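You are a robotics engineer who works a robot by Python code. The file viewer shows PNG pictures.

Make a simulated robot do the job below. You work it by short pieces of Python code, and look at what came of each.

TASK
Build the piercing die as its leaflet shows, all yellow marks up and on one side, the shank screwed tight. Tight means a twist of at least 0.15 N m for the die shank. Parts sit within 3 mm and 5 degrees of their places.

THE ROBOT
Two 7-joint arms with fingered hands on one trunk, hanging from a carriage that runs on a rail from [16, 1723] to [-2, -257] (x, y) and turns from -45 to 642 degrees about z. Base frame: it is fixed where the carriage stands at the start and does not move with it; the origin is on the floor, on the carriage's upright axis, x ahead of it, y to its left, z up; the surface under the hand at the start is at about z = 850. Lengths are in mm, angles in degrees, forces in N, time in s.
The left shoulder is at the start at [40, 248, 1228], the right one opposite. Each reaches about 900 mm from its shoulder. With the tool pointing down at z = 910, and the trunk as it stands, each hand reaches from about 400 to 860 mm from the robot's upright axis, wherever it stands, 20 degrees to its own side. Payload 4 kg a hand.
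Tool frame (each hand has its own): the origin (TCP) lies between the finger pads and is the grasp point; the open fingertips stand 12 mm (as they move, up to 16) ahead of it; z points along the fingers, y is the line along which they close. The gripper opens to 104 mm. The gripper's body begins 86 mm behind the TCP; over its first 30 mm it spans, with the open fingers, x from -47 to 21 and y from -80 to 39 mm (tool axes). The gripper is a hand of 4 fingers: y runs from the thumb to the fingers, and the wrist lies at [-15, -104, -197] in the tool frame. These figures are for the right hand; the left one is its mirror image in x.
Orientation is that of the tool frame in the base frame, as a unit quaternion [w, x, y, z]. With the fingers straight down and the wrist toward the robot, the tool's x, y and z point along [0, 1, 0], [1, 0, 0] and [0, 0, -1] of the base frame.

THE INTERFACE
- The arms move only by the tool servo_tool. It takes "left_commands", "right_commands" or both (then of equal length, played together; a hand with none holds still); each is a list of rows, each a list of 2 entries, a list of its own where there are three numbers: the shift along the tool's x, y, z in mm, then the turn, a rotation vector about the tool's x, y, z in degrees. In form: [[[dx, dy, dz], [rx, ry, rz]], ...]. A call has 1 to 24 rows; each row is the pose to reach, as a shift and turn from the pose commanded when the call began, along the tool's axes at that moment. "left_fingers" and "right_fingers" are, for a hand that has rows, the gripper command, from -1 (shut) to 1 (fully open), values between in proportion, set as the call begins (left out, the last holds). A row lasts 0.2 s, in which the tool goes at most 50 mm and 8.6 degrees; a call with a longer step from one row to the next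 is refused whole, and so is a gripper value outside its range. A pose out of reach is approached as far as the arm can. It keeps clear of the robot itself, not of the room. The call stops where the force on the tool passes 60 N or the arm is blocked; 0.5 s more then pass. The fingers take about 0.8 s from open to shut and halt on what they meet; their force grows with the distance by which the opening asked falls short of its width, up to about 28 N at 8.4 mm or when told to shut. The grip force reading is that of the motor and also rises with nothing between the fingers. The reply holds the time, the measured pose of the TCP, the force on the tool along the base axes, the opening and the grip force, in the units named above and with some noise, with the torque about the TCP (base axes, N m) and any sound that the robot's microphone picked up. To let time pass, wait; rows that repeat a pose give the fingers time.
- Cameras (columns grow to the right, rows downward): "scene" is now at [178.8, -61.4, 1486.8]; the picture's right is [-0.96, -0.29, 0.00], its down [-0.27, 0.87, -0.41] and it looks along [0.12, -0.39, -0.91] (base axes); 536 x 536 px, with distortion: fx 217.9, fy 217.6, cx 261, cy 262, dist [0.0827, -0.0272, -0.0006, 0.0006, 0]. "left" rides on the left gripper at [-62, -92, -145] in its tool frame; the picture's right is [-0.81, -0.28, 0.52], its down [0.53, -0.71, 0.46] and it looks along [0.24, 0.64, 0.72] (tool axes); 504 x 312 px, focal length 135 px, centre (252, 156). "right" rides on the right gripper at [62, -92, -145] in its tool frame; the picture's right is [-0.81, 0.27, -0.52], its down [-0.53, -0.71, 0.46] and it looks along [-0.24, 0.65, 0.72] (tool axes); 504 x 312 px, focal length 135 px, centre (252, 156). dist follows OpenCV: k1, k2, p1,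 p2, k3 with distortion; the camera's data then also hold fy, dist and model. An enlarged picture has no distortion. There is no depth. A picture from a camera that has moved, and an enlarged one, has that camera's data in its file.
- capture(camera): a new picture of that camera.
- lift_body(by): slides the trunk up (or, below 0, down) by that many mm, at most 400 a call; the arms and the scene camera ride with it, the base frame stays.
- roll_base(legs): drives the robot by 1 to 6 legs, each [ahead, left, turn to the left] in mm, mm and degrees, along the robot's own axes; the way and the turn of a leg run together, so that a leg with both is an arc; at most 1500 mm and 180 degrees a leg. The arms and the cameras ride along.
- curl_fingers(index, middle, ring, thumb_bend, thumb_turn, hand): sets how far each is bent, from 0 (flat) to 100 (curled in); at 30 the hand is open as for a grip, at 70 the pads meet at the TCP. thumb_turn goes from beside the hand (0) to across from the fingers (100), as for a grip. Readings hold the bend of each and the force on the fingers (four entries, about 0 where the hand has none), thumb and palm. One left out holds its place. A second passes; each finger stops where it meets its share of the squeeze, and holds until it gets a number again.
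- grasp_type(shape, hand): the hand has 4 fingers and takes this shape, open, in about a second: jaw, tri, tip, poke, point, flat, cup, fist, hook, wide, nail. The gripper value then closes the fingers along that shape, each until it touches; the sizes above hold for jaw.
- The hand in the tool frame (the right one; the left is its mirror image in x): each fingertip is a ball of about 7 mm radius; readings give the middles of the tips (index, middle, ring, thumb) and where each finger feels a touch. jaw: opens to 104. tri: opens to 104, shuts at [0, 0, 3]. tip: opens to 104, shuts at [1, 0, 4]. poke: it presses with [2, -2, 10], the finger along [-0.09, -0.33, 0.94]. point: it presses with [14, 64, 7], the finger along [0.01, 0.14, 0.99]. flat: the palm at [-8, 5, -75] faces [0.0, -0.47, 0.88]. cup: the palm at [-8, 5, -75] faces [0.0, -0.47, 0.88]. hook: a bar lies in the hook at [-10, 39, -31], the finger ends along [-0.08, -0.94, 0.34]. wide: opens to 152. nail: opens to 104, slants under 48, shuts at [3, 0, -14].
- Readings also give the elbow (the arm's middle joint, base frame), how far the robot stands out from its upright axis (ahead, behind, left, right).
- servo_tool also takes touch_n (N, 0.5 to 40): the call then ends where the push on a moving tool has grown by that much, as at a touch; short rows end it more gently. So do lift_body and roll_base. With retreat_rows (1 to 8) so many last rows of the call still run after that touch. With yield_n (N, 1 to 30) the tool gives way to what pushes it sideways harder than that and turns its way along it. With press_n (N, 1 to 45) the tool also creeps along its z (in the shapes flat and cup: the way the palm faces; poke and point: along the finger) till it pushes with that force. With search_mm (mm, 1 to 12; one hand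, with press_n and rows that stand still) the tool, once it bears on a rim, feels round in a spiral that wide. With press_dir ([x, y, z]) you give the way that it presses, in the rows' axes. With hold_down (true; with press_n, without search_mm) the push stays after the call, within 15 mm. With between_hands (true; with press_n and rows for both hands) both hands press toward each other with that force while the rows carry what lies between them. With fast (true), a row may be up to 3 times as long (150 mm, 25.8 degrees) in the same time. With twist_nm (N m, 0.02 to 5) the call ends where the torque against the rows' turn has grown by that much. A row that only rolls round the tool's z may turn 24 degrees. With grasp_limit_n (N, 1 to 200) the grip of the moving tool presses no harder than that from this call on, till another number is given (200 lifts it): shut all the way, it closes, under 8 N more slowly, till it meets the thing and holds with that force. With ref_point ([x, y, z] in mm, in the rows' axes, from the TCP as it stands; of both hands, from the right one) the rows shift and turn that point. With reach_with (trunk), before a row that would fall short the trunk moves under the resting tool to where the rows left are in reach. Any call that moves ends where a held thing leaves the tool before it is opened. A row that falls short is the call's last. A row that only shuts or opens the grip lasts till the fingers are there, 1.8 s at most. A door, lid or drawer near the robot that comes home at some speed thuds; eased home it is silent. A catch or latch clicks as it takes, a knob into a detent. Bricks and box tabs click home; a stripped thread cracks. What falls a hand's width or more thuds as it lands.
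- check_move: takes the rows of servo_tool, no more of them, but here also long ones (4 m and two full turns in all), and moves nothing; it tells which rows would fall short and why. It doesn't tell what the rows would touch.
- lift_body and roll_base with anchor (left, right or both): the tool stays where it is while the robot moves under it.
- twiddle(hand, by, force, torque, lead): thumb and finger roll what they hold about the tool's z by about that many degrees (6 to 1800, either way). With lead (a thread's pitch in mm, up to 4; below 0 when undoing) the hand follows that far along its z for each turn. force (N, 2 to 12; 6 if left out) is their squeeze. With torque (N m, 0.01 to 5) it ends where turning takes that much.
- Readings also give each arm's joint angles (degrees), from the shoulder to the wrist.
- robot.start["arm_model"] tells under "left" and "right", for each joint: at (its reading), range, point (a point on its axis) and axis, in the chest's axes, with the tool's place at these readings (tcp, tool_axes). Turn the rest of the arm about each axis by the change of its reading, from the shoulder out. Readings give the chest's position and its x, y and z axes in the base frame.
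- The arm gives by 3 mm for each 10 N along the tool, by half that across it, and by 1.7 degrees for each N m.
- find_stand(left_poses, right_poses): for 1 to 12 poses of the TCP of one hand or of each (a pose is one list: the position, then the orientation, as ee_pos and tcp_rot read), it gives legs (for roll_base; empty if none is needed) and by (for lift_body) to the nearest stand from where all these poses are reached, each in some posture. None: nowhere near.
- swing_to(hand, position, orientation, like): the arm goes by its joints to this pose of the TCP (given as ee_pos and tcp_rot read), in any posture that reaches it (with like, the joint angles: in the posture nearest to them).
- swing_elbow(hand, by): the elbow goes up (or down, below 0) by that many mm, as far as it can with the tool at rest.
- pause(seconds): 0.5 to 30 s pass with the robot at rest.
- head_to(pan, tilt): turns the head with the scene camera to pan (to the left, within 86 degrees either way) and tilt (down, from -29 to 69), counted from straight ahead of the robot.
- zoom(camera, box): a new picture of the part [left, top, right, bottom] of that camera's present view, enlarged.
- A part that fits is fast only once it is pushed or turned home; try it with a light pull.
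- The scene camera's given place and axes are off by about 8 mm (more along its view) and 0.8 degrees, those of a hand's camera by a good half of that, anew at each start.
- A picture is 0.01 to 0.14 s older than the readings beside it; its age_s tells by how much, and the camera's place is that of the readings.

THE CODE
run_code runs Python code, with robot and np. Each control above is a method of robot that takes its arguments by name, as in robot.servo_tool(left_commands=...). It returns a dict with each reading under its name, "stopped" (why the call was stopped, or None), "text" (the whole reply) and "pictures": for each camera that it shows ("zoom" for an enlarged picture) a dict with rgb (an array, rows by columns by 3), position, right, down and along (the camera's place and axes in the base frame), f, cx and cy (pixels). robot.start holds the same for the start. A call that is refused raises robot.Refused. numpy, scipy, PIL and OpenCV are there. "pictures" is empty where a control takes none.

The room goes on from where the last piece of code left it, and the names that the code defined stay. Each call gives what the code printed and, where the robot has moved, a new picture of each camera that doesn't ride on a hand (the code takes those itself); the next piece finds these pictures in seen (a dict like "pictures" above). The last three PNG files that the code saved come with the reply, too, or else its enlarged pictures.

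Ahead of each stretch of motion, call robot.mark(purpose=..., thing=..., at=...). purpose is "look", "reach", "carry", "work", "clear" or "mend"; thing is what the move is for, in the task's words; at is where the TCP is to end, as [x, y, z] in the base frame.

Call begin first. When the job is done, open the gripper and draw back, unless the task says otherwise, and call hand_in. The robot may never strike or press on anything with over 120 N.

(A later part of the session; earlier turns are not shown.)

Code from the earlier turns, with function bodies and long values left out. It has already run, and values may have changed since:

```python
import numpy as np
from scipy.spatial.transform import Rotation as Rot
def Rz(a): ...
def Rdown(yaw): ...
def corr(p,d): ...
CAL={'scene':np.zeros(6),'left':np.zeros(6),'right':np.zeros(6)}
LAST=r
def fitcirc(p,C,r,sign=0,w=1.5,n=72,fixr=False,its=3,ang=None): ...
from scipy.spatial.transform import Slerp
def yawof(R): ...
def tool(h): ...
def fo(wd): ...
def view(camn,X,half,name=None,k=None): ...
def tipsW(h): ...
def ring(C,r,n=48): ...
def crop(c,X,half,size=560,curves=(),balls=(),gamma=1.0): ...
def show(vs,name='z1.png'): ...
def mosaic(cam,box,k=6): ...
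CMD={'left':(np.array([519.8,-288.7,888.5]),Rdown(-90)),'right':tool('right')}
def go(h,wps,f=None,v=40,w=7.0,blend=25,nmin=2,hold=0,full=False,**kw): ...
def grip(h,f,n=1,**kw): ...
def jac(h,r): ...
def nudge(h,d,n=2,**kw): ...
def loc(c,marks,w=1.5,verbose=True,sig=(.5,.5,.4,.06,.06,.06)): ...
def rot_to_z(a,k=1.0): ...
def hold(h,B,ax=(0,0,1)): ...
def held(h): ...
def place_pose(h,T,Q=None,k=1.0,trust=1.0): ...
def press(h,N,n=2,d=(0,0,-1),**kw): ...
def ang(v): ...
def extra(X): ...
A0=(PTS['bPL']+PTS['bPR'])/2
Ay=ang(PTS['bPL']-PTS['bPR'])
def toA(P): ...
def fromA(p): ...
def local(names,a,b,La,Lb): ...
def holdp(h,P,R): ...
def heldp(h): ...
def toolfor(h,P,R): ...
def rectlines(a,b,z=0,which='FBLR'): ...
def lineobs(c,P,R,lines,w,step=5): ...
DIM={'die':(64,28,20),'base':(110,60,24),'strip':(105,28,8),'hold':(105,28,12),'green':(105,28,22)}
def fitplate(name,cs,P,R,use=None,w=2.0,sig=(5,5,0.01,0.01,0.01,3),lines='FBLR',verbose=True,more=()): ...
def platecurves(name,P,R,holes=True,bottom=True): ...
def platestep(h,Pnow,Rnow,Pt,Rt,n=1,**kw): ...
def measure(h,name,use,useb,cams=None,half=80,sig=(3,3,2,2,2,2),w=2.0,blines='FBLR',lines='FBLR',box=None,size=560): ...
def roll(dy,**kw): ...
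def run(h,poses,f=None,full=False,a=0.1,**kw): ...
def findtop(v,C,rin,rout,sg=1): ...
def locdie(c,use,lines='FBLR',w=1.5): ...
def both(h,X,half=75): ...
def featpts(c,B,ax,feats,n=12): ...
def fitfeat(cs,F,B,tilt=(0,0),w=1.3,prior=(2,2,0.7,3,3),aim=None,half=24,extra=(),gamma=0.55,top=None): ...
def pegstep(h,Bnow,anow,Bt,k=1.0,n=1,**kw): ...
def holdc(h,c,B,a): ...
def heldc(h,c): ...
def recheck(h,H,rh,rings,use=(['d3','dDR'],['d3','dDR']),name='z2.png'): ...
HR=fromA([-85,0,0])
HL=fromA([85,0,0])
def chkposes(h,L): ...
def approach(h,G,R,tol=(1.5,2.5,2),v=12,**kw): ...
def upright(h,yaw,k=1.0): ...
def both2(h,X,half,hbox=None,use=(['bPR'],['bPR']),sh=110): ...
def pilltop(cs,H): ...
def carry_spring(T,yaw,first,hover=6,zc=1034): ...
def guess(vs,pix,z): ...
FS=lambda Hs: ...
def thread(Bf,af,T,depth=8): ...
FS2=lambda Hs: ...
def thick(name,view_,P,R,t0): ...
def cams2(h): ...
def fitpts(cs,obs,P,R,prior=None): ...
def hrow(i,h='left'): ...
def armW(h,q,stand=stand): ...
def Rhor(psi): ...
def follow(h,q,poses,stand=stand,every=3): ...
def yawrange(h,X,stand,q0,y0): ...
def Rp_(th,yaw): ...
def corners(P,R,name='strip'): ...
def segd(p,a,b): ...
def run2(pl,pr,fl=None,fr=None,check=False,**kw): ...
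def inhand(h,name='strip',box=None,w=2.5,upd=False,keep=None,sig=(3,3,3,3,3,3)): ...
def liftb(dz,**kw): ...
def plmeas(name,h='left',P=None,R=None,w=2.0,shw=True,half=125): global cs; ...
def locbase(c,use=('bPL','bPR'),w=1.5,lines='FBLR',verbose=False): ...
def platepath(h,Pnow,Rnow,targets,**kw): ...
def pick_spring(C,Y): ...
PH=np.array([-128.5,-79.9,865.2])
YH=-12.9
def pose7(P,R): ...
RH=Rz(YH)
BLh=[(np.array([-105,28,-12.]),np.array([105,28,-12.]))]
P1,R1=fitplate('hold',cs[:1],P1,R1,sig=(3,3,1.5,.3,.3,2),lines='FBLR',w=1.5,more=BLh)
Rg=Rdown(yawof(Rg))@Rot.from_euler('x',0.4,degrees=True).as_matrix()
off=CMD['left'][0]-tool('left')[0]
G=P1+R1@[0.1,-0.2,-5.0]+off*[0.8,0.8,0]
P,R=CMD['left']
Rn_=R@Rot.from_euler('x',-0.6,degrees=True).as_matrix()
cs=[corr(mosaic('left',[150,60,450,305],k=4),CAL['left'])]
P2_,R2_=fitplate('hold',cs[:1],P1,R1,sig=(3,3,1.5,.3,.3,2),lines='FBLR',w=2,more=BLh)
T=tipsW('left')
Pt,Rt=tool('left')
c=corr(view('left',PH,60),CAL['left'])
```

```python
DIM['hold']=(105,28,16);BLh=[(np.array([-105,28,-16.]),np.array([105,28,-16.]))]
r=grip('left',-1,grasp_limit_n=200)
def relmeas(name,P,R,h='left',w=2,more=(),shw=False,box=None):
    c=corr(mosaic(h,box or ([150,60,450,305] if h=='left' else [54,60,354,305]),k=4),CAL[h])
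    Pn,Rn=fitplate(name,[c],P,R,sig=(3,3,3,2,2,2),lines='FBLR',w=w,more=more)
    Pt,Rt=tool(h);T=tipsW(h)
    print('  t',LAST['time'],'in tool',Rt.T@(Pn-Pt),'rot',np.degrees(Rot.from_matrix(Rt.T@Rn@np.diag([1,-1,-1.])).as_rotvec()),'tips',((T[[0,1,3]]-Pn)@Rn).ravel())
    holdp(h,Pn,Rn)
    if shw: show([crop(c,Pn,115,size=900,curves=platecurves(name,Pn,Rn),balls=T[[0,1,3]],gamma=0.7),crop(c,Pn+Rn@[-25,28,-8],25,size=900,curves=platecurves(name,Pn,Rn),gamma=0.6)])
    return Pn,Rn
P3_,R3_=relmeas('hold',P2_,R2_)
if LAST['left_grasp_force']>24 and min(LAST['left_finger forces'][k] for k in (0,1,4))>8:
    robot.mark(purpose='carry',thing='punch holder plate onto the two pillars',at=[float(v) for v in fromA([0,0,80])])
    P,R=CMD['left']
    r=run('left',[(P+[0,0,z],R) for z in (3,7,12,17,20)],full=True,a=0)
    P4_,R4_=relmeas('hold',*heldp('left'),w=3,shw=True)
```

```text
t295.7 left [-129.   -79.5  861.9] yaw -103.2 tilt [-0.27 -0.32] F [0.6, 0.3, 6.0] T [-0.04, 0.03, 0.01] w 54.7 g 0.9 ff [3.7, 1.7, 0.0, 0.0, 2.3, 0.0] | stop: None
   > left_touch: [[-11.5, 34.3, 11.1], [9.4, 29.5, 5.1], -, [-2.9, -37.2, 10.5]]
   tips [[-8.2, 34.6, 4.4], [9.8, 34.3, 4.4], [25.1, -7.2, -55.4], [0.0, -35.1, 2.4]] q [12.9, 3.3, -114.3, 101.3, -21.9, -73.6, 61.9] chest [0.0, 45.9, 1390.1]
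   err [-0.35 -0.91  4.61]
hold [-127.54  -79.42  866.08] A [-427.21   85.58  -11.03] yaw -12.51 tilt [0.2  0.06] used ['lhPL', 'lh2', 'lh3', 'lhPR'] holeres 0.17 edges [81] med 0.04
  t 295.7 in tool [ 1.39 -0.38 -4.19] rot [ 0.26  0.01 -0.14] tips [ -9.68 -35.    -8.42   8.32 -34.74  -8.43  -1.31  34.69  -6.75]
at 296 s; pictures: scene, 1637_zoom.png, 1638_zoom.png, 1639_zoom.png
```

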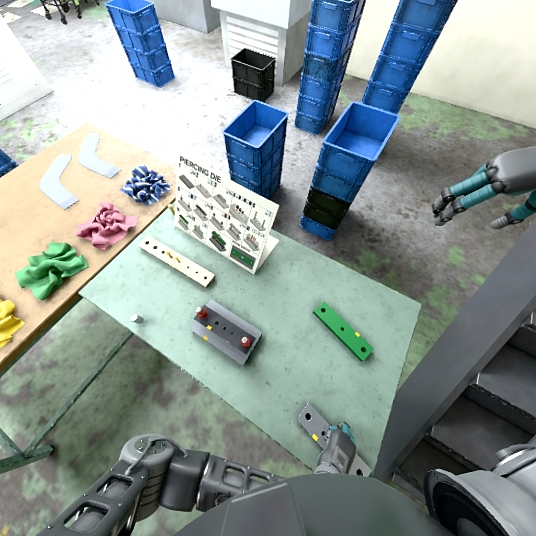

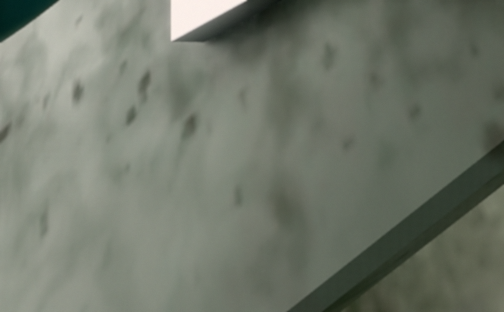

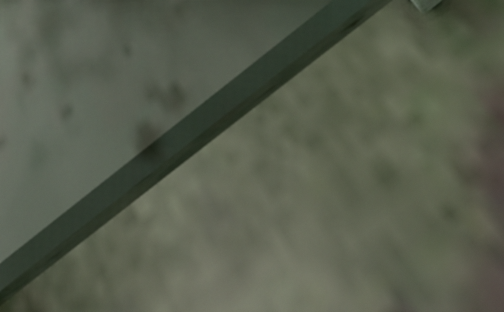

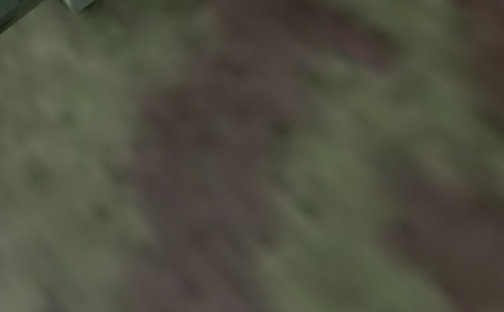

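```python
r=grip('left',-1,n=2,grasp_limit_n=200)
P3_,R3_=relmeas('hold',P3_,R3_,shw=True)
if LAST['left_grasp_force']>24 and min(LAST['left_finger forces'][k] for k in (0,1,4))>8:
    robot.mark(purpose='carry',thing='punch holder plate onto the two pillars',at=[float(v) for v in fromA([0,0,80])])
    P,R=CMD['left']
    r=run('left',[(P+[0,0,z],R) for z in (3,7,12,17,21)],full=True,a=0)
    P4_,R4_=relmeas('hold',*heldp('left'),w=3,shw=True)
```

```text
t296.6 left [-128.9  -79.   861.7] yaw -103.2 tilt [-0.13 -0.1 ] F [0.4, 0.1, 3.9] T [0.16, -0.02, -0.04] w 45.7 g 27.8 ff [13.8, 13.9, 0.0, 0.1, 30.9, 0.0] | stop: None
   > left_touch: [[-9.6, 29.0, 4.1], [9.4, 29.6, 4.8], -, [0.2, -29.5, 4.2]]
   tips [[-8.1, 32.8, 3.6], [9.3, 33.2, 3.7], [25.1, -5.8, -60.8], [0.1, -31.9, 2.7]] q [12.9, 3.3, -114.2, 101.3, -21.8, -73.6, 61.8] chest [0.0, 45.9, 1390.1]
   err [-0.25 -0.41  4.41]
hold [-127.57  -79.38  866.06] A [-427.24   85.63  -11.06] yaw -12.44 tilt [ 0.09 -0.03] used ['lhPL', 'lh2', 'lh3', 'lhPR'] holeres 0.17 edges [80] med 0.04
  t 296.6 in tool [ 1.38  0.07 -4.36] rot [ 0.13  0.01 -0.2 ] tips [ -9.6  -32.71  -7.88   7.8  -33.17  -7.98  -1.17  31.96  -7.13]
t298.2 left [-127.2  -79.9  880.9] yaw -103.1 tilt [-0.03 -0.23] F [0.2, 0.2, -11.8] T [0.03, 0.01, 0.02] w 44.2 g 28.1 ff [12.7, 13.4, 0.0, 0.0, 26.3, 0.0] | stop: None
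   > left_touch: [[-8.1, 27.8, 3.5], [8.9, 28.3, 3.7], -, [1.6, -27.6, 2.4]]
   tips [[-7.8, 31.9, 3.6], [8.6, 32.1, 4.1], [25.4, -4.0, -66.1], [1.6, -32.2, 3.1]] q [12.9, 3.5, -113.6, 104.6, -21.4, -76.2, 60.1] chest [0.2, 46.1, 1390.1]
   err [ 1.45 -1.31  2.61]
hold [-125.45  -80.11  884.1 ] A [-425.12   84.92    6.99] yaw -12.67 tilt [0.91 0.23] used ['lhPL', 'lh2', 'lh3', 'lhPR'] holeres 0.28 edges [81] med 0.04
  t 298.2 in tool [ 1.75 -0.18 -3.2 ] rot [-0.21 -0.86  0.15] tips [ -9.36 -32.08  -7.06   7.04 -32.23  -7.31  -0.14  32.04  -6.19]
at 298 s; pictures: scene, z1.png
```

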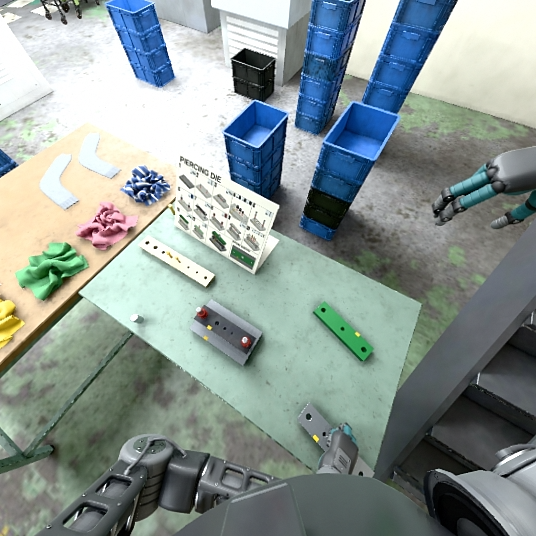

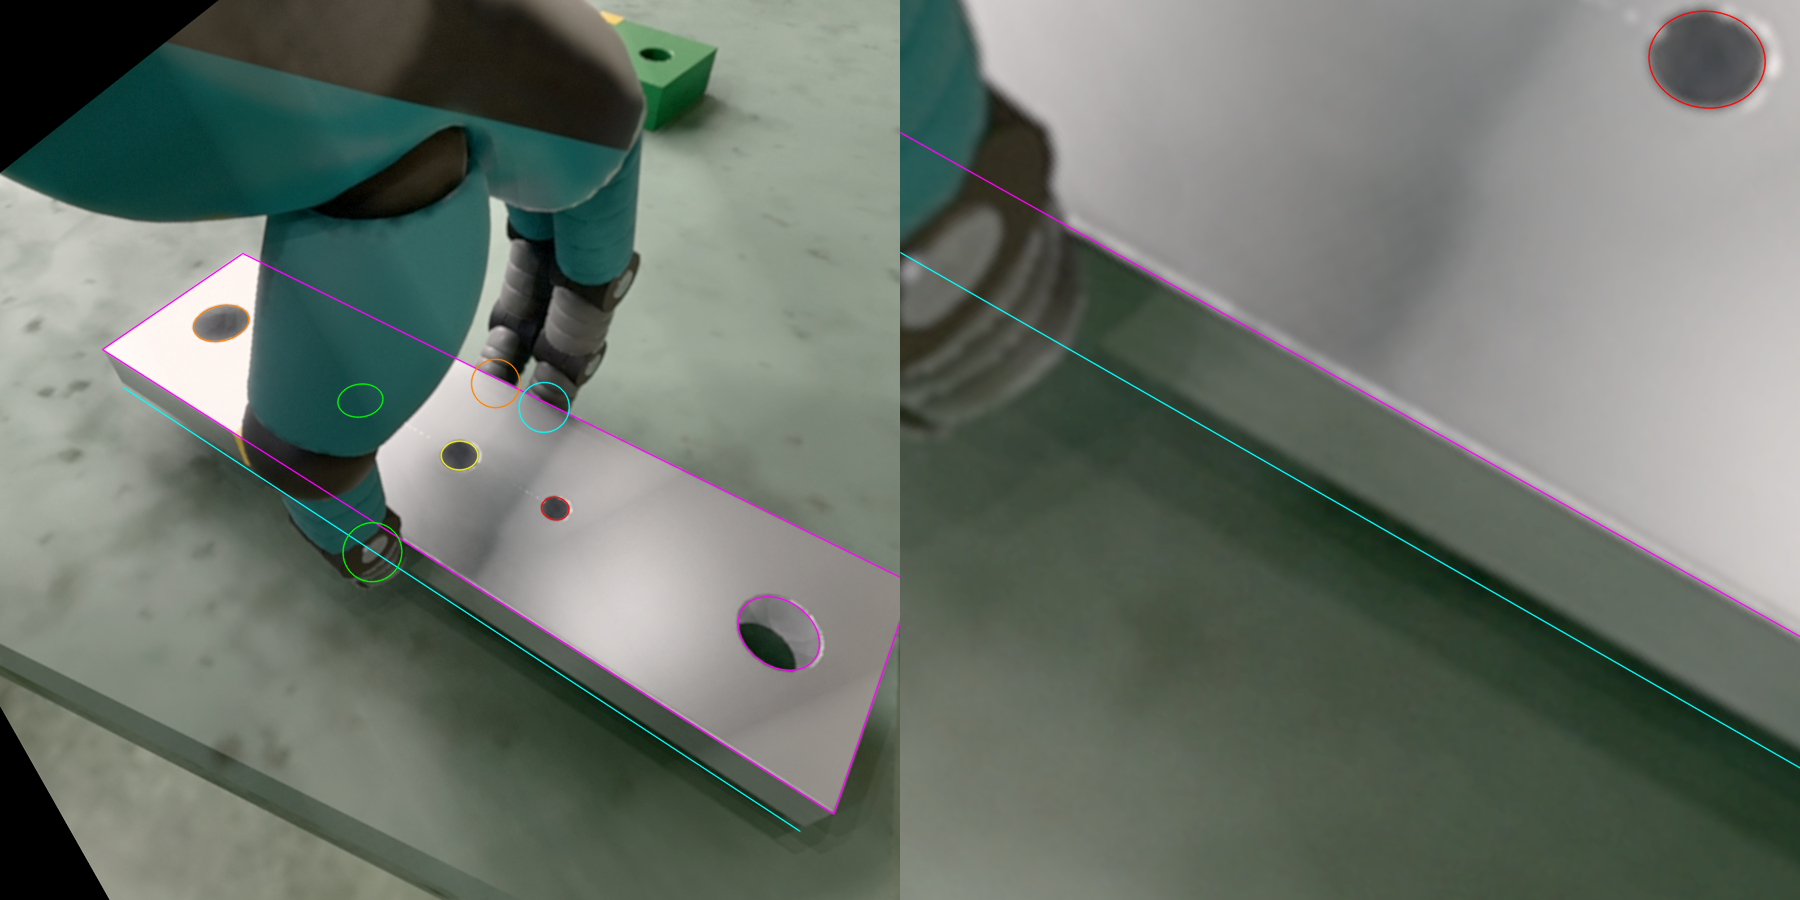

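```python
DIM['hold']=(105,28,14);BLh=[(np.array([-105,28,-14.]),np.array([105,28,-14.]))]
P4_,R4_=relmeas('hold',*heldp('left'),w=1.5,more=BLh)
r=go('left',[(np.array([10,-115,895.]),Rdown(-98))],v=32,full=True,a=0)
P5_,R5_=relmeas('hold',*heldp('left'),w=3,more=BLh,shw=True)
sc=locbase(corr(view('scene',fromA([0,0,60]),150),CAL['scene']),use=[])
TLn,r_,e_=fitcirc(sc,HL+[0,0,107],6.6,0,w=1.5);TRn,r2_,e2_=fitcirc(sc,HR+[0,0,107],6.6,0,w=1.5);print(TLn-HL,r_,e_,TRn-HR,r2_,e2_)
show([crop(sc,X,20,size=500,curves=[ring(X,6.7),ring(X,7.9)]) for X in (TLn,TRn)],'z2.png')
```

```text
hold [-125.44  -80.31  883.88] A [-425.1    84.71    6.77] yaw -12.61 tilt [0.85 0.46] used ['lhPL', 'lh1', 'lh2', 'lh3', 'lhPR'] holeres 0.17 edges [117] med 0.12
  t 298.2 in tool [ 1.81  0.02 -2.98] rot [-0.41 -0.75  0.08] tips [ -9.47 -31.85  -6.93   6.93 -32.02  -7.22  -0.18  32.26  -5.85]
t300.1 left [   9.6 -116.3  897.2] yaw -98.4 tilt [-0.34  0.03] F [-0.6, 0.3, -12.3] T [0.05, 0.01, -0.02] w 43.9 g 28.1 ff [12.9, 13.4, 0.1, 0.0, 26.3, 0.0] | stop: None
   > left_touch: [[-9.1, 28.5, 4.0], [8.4, 29.0, 4.3], -, [0.6, -27.7, 3.7]]
   tips [[-7.8, 31.9, 3.6], [8.1, 33.1, 4.6], [25.4, -4.0, -66.1], [1.6, -32.2, 3.1]] q [24.3, 19.6, -105.4, 119.4, -12.2, -72.5, 58.0] chest [0.1, 44.9, 1390.2]
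   err [-0.4 -1.3  2.2]
hold [  11.67 -116.71  899.87] A [-287.64   49.67   22.75] yaw -8.27 tilt [1.55 0.26] used ['lhPL', 'lh2', 'lh3', 'lhPR'] holeres 0.14 edges [114] med 0.11
  t 300.1 in tool [ 2.09  0.11 -2.68] rot [-0.47 -1.15  0.45] tips [ -9.51 -31.82  -6.73   6.41 -32.88  -7.42  -0.64  32.35  -5.53]
[ -0.24   0.34 107.  ] 6.740704243269104 0.09771289249409243 [  0.07  -0.22 107.  ] 6.757864886540957 0.060296674056406374
at 300 s; pictures: scene, z1.png, z2.png
```

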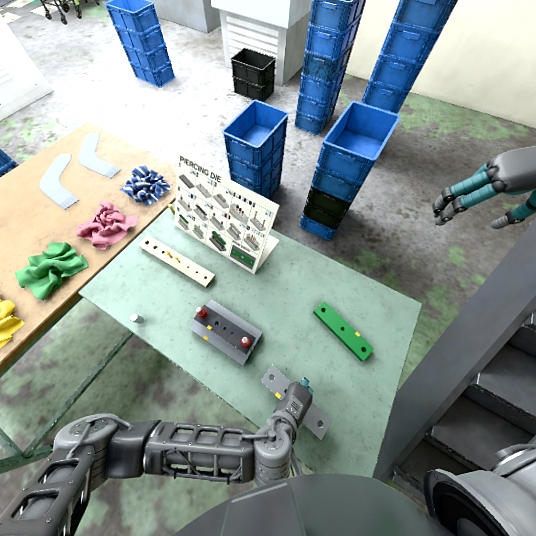

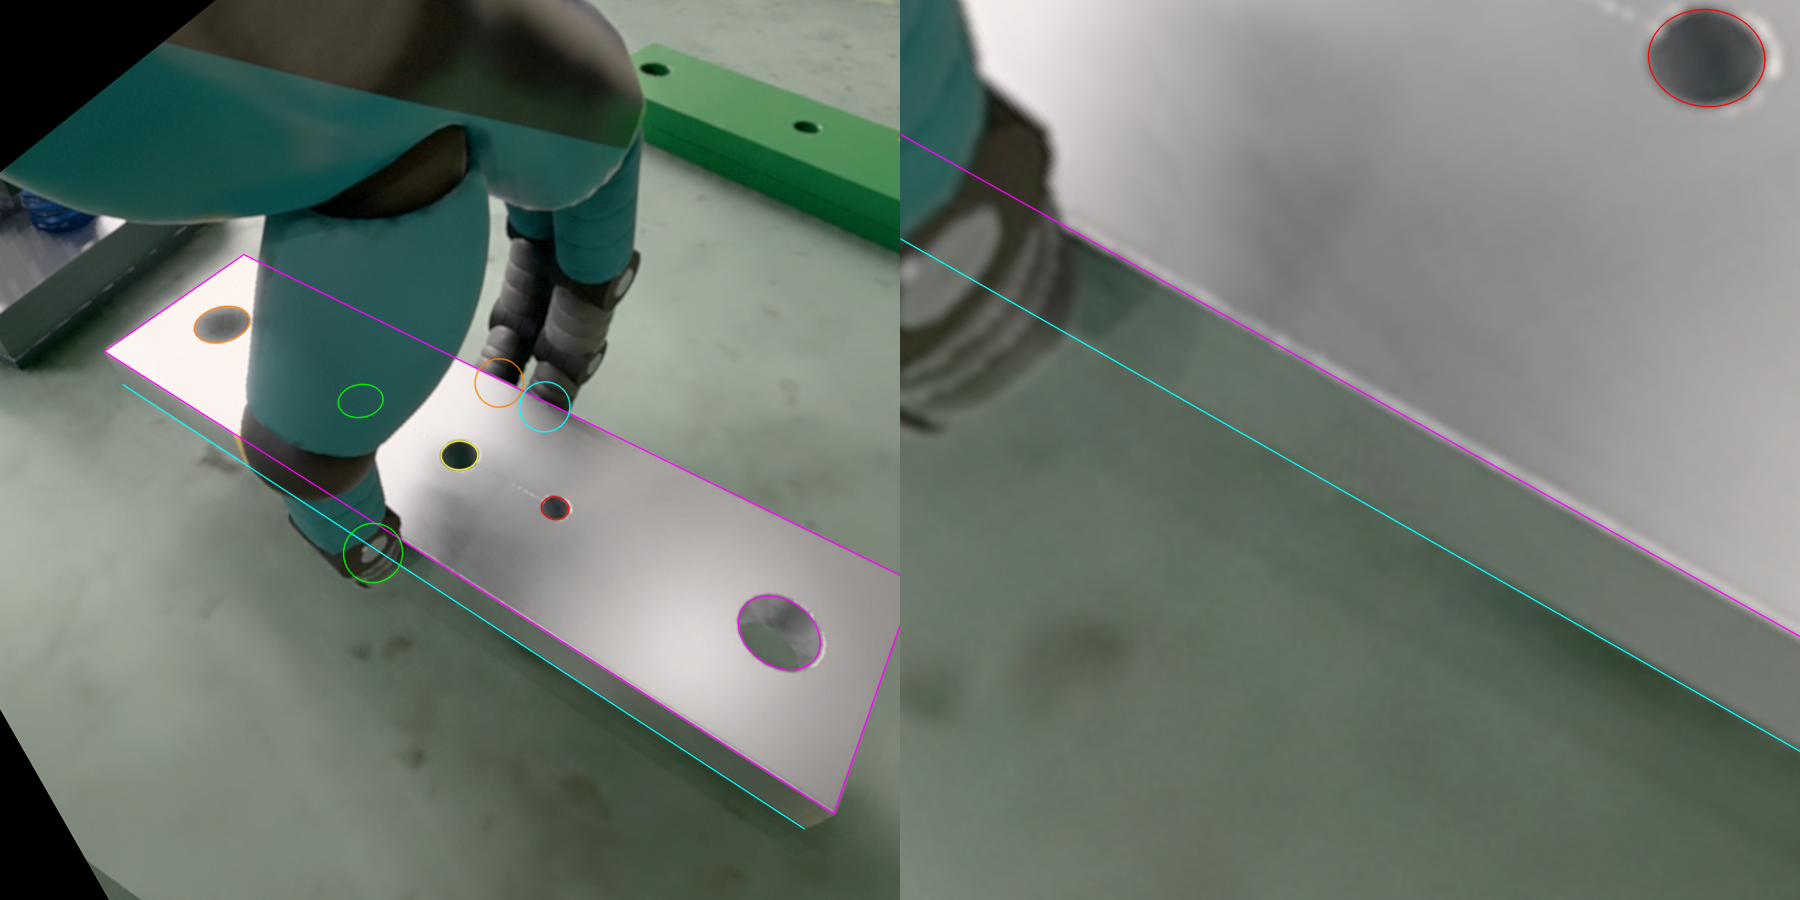

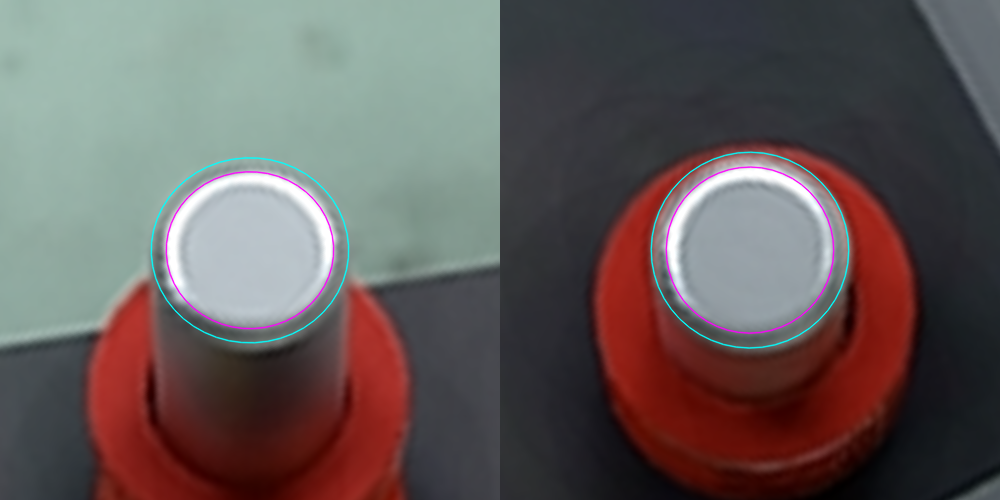

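```python
TL_,TR_=TLn.copy(),TRn.copy();TC=(TL_+TR_)/2;YP=ang(TL_-TR_)
Ph_,Rh_=toolfor('left',TC+[0,0,14+7],Rz(YP));off=CMD['left'][0]-tool('left')[0];print(Ph_,off)
wps=[(np.array([70,-135,1020.]),Rh_),(np.array([Ph_[0]-25,Ph_[1]+3,1022]),None),(Ph_+[0,0,12],None),(Ph_,None)]
r=go('left',wps,v=38,blend=22,full=True,a=0)
P6_,R6_=plmeas('hold',w=3)
Pt,Rt=tool('left');print('in tool',Rt.T@(P6_-Pt))
```

```text
[ 296.68 -169.03 1002.39] [ 0.4  1.3 -2.2]
t303.0 left [ 297.3 -170.3 1003.7] yaw -90.0 tilt [1.03 0.46] F [0.4, 0.0, -11.2] T [0.03, 0.0, 0.0] w 43.4 g 28.1 ff [12.4, 14.5, 0.0, 0.0, 27.1, 0.0] | stop: None
   > left_touch: [[-9.3, 27.9, 3.7], [7.2, 27.4, 4.6], -, [1.7, -28.3, 3.1]]
   tips [[-8.7, 31.7, 4.4], [8.3, 31.1, 4.1], [25.4, -4.0, -66.1], [1.6, -32.2, 3.1]] q [40.6, 50.7, -76.6, 131.4, 27.8, -60.4, 38.3] chest [1.4, 45.3, 1391.1]
   err [ 0.62 -1.27  1.31]
hold [ 299.84 -170.72 1006.39] A [  1.05  -1.49 129.28] yaw -0.54 tilt [ 0.63 -0.11] used ['lhPL', 'lh2', 'lh3', 'lhPR', 'shPL', 'sh2', 'sh3', 'shPR'] holeres 0.32 edges [113, 103] med 0.17
  hole bottom - pillar top [ 1.11 -2.62  7.34]
  hole bottom - pillar top [ 0.83 -0.45  9.22]
  tips in plate frame [-10.47 -31.47  -7.56   6.5  -30.54  -6.77  -1.46  32.61  -5.58]
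in tool [ 2.59  0.4  -2.65]
at 303 s; pictures: scene, z1.png
```

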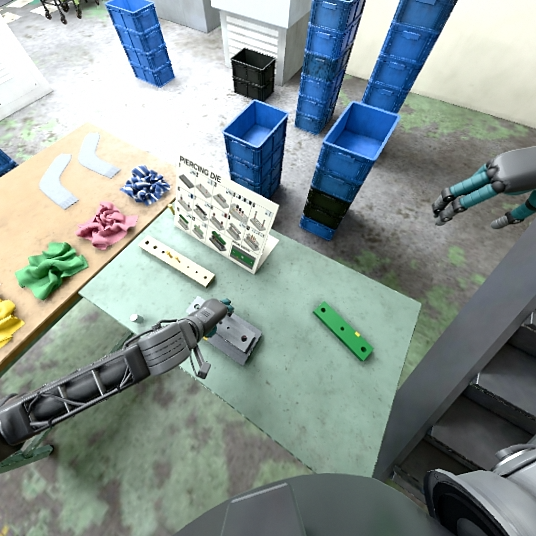

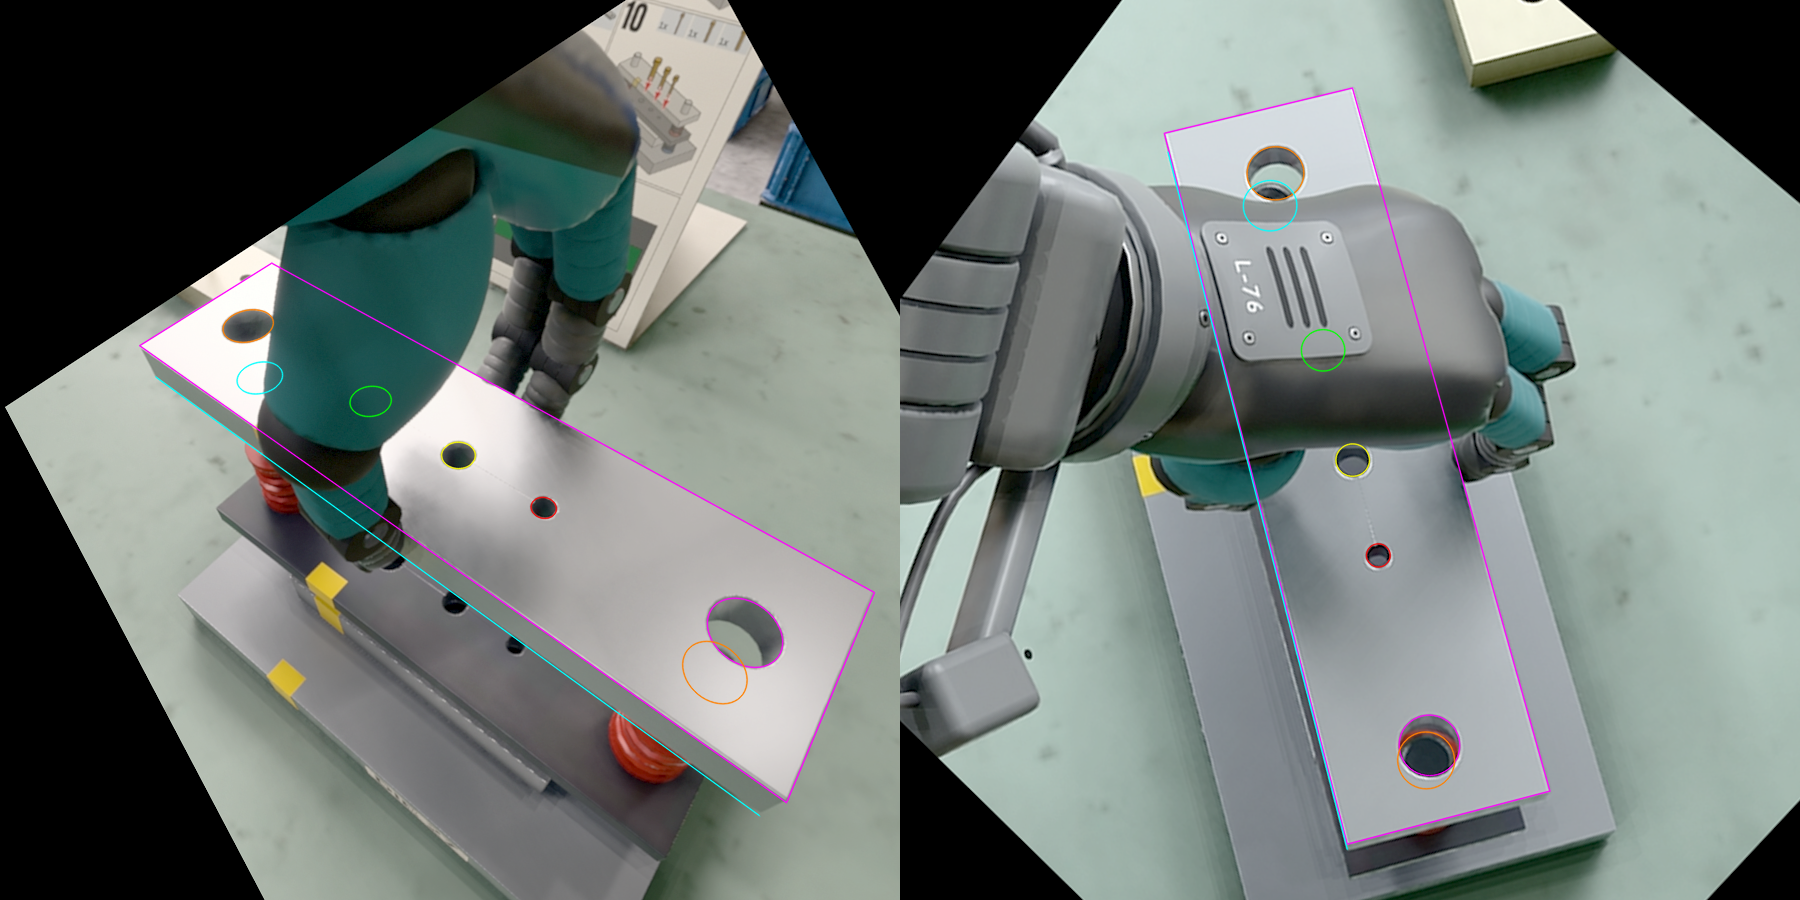

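```python
sl=Slerp([0,1],Rot.from_matrix([R6_,Rz(YP)]));Pe=TC+[0,0,14+1.5]
r=platepath('left',P6_,R6_,[(P6_+(Pe-P6_)*[1,1,0.5],sl(0.8).as_matrix()),(Pe,Rz(YP))],full=True,touch_n=5)
P7_,R7_=plmeas('hold',w=2.5)
```

```text
t304.6 left [ 296.9 -170.2  997.8] yaw -89.3 tilt [1.72 0.12] F [-0.8, 0.3, -12.3] T [0.05, 0.01, 0.0] w 43.5 g 28.3 ff [12.9, 13.5, 0.0, 0.0, 26.4, 0.0] | stop: None
   > left_touch: [[-8.5, 29.0, 4.3], [7.7, 27.9, 4.2], -, [0.5, -28.3, 3.6]]
   tips [[-8.7, 31.7, 4.4], [8.3, 31.1, 4.1], [25.4, -4.0, -66.1], [-0.2, -32.1, 2.8]] q [39.4, 50.3, -77.1, 131.1, 24.8, -60.7, 39.5] chest [1.3, 45.2, 1391.0]
   err [ 1.32 -2.69  2.22]
hold [ 297.7  -169.62 1000.82] A [ -1.1   -0.41 123.71] yaw 1.28 tilt [0.38 0.76] used ['lhPL', 'lh2', 'lh3', 'lhPR', 'shPL', 'sh2', 'sh3', 'shPR'] holeres 1.61 edges [81, 102] med 0.15
  hole bottom - pillar top [-0.96  0.97  2.14]
  hole bottom - pillar top [-1.26 -2.26  3.29]
  tips in plate frame [ -9.33 -32.15  -8.22   7.65 -31.57  -7.29  -0.87  31.61  -5.36]
at 305 s; pictures: scene, z1.png
```

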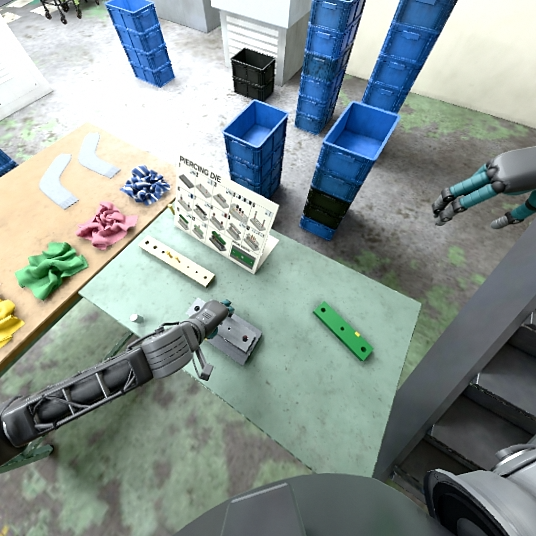

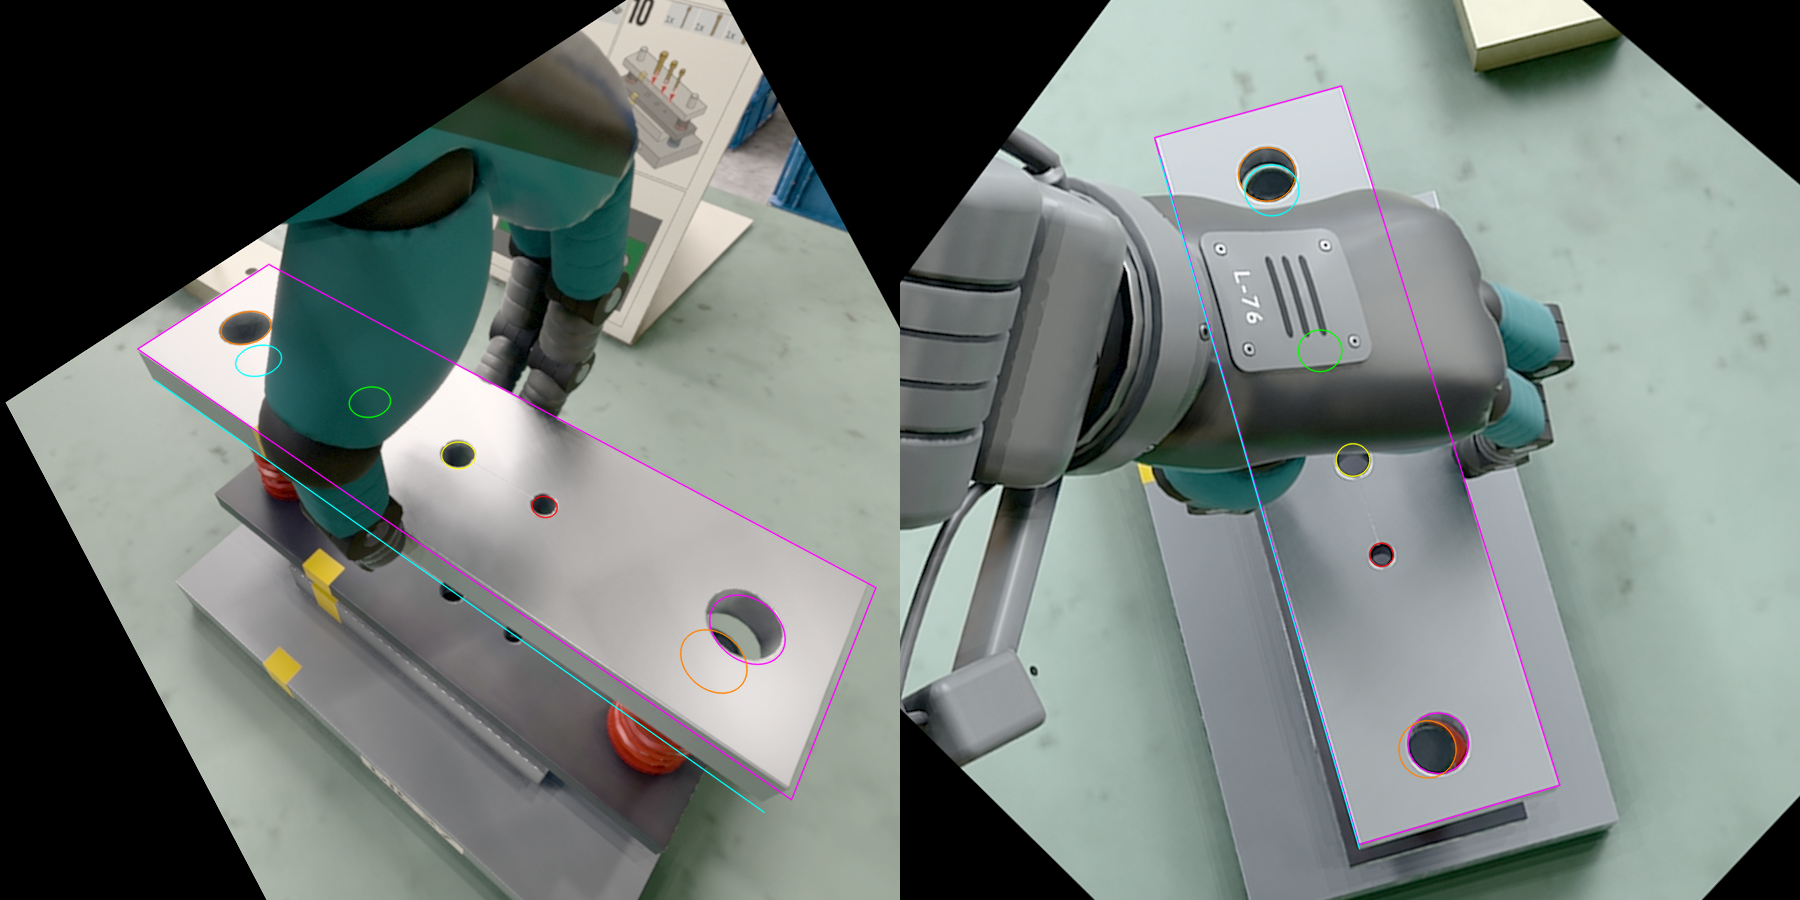

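```python
def refit(name,cs,P,R,tilts=(0,1.5,3,-1.5),w=2.5):
    t=DIM[name][2];mo=[(np.array([-105,28,-t*1.]),np.array([105,28,-t*1.]))];out=[]
    for tl in tilts:
        Rg_=Rz(ang(R[:,0]))@Rot.from_euler('y',tl,degrees=True).as_matrix()
        Pn,Rn=fitplate(name,cs,P,Rg_,sig=(3,3,3,2,2,2),lines='FBLR',w=w,more=mo,verbose=False)
        Pn,Rn=fitplate(name,cs,Pn,Rn,sig=(3,3,3,2,2,2),lines='FBLR',w=1.5,more=mo)
        sc_=sum(len(lineobs(c,Pn,Rn,rectlines(105,28)+mo,0.5)[0]) for c in cs);out.append((sc_,Pn,Rn))
    out.sort(key=lambda o:-o[0]);print([o[0] for o in out]);_,Pn,Rn=out[0]
    for s,T_ in ((85,TL_),(-85,TR_)): print('  hole bottom - pillar top',Pn+Rn@[s,0,-t]-T_)
    cv_=platecurves(name,Pn,Rn)+[ring(TL_,7.9),ring(TR_,7.9)]
    show([crop(c,Pn,125,size=900,curves=cv_,gamma=0.6) for c in cs]);return Pn,Rn
P7_,R7_=refit('hold',cs,P7_,R7_)
```

```text
hold [ 297.7  -169.62 1000.83] A [ -1.1   -0.41 123.72] yaw 1.29 tilt [0.37 0.73] used ['lhPL', 'lh2', 'lh3', 'lhPR', 'shPL', 'sh2', 'sh3', 'shPR'] holeres 1.60 edges [80, 101] med 0.15
hold [ 297.7  -169.62 1000.84] A [ -1.1   -0.41 123.73] yaw 1.28 tilt [0.38 0.72] used ['lhPL', 'lh2', 'lh3', 'lhPR', 'shPL', 'sh2', 'sh3', 'shPR'] holeres 1.60 edges [81, 101] med 0.15
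hold [ 297.69 -169.61 1000.89] A [ -1.11  -0.4  123.78] yaw 1.29 tilt [0.4  0.57] used ['lhPL', 'lh2', 'lh3', 'lhPR', 'shPL', 'sh2', 'sh3', 'shPR'] holeres 1.57 edges [83, 103] med 0.16
hold [ 297.7  -169.62 1000.79] A [ -1.1   -0.41 123.68] yaw 1.28 tilt [0.36 0.82] used ['lhPL', 'lh2', 'lh3', 'lhPR', 'shPL', 'sh2', 'sh3', 'shPR'] holeres 1.61 edges [80, 102] med 0.14
[173, 169, 168, 168]
  hole bottom - pillar top [-0.97  1.05  2.17]
  hole bottom - pillar top [-1.27 -2.23  3.39]
at 305 s; pictures: z1.png
```

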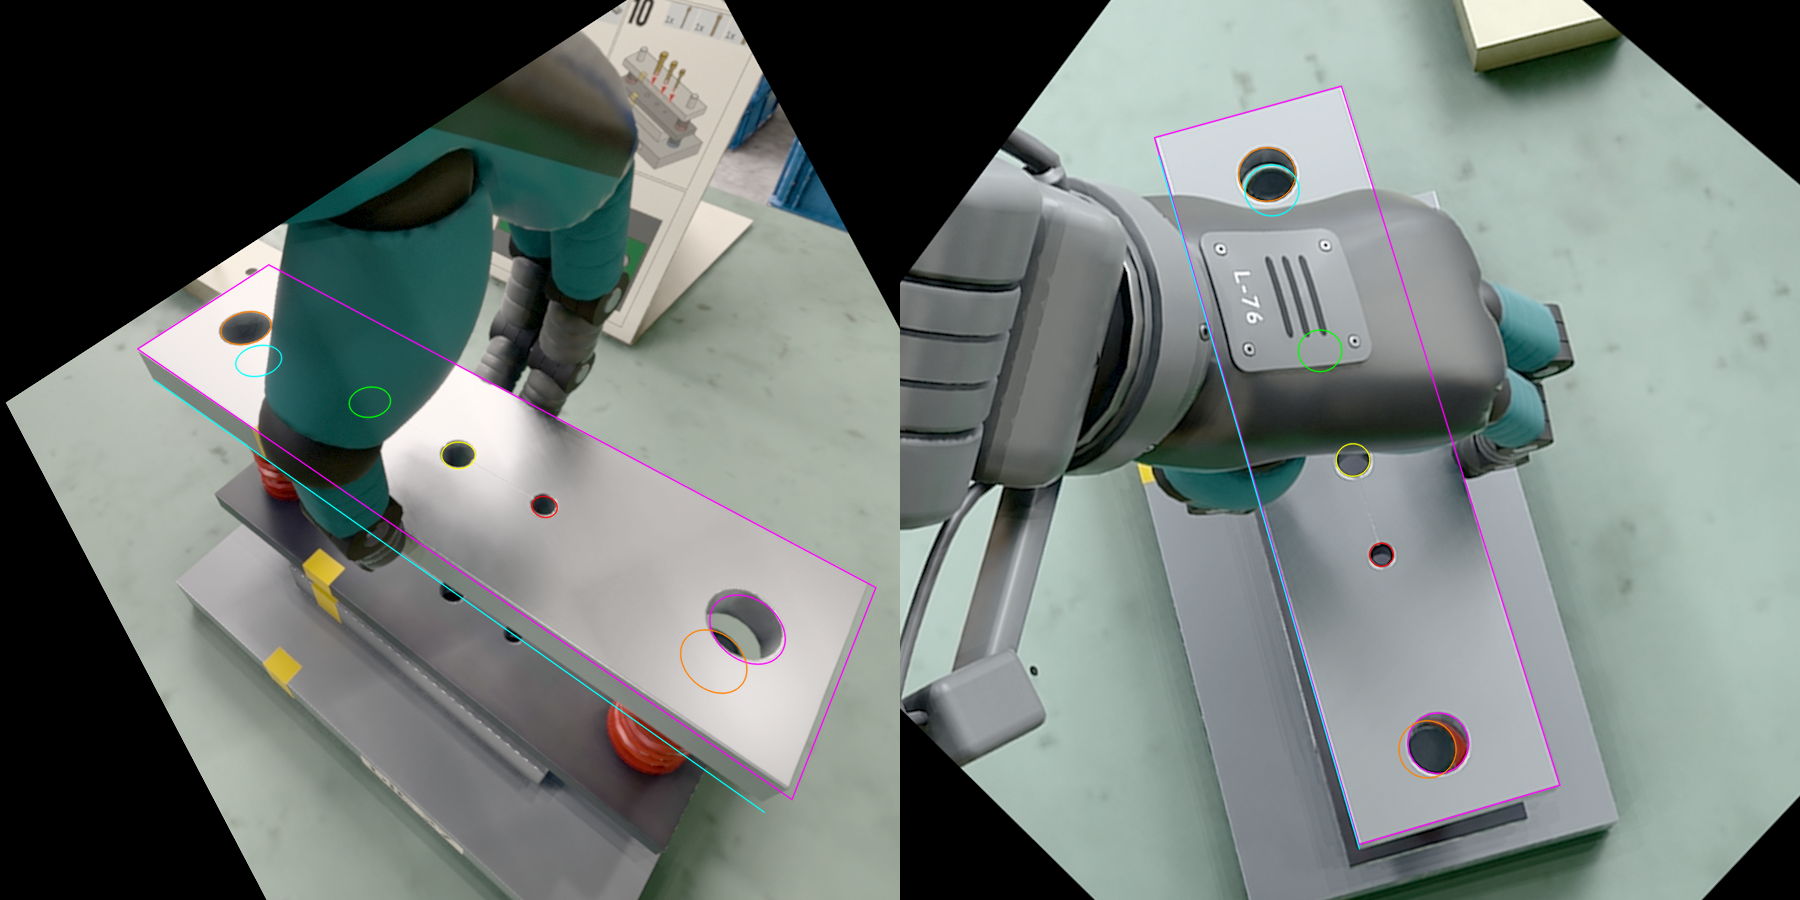

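```python
print([c['dloc'] for c in cs])
raw=[corr(mosaic('left',[170,80,450,300],k=5),CAL['left']),corr(view('scene',fromA([0,0,60]),150),CAL['scene'])]
for c in raw:
    fitplate('base',[c],A0,Rz(Ay),use=[[]],w=2.5,sig=(2,2,1,.004,.004,.6))
    fitplate('strip',[c],fromA([0,0,37.9]),Rz(Ay),use=[['st2','st3']],w=2.5,sig=(2,2,1,.004,.004,.6),lines='FR')
    Pn,Rn=fitplate('hold',[c],P7_,R7_,sig=(3,3,3 if c['cam']=='left' else .5,2 if c['cam']=='left' else .3,2 if c['cam']=='left' else .3,2),lines='FBLR',w=2.5,more=BLh)
    for s,T_ in ((85,TL_),(-85,TR_)): print('  hole bottom - pillar top',Pn+Rn@[s,0,-14]-T_)
cv_=platecurves('base',A0,Rz(Ay),holes=False)+platecurves('strip',fromA([0,0,37.9]),Rz(Ay))
show([crop(c,fromA([0,0,60]),150,size=900,curves=cv_,gamma=0.6) for c in (cs[0],raw[0])])
```

```text
[array([-0.65,  0.36,  0.17]), array([ 0.13, -0.37, -0.53])]
base [ 298.08 -168.95  877.61] A [-0.72  0.26  0.5 ] yaw -0.63 tilt [0. 0.] used [] holeres 0.00 edges [70] med 0.17
strip [ 299.2  -168.98  916.15] A [ 0.39  0.25 39.04] yaw 1.14 tilt [-0.  0.] used ['lst2', 'lst3'] holeres 0.79 edges [35] med 0.19
hold [ 298.07 -170.24  999.74] A [ -0.72  -1.03 122.63] yaw 1.28 tilt [-0.04  0.63] used ['lhPL', 'lh2', 'lh3', 'lhPR'] holeres 0.15 edges [111] med 0.09
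  hole bottom - pillar top [-0.48  0.39  1.68]
  hole bottom - pillar top [-0.79 -2.86  1.59]
base [ 298.95 -169.62  876.58] A [ 0.15 -0.4  -0.53] yaw -0.06 tilt [ 0. -0.] used [] holeres 0.00 edges [100] med 0.05
strip [ 298.79 -169.79  915.  ] A [-0.01 -0.56 37.89] yaw 0.18 tilt [0. 0.] used ['sst2'] holeres 0.27 edges [42] med 0.10
hold [ 297.95 -170.09  999.48] A [ -0.85  -0.88 122.36] yaw 1.20 tilt [0.36 0.92] used ['shPL', 'sh2', 'sh3', 'shPR'] holeres 0.11 edges [101] med 0.09
  hole bottom - pillar top [-0.71  0.34  0.81]
  hole bottom - pillar top [-1.01 -2.65  1.92]
at 305 s; pictures: z1.png
```

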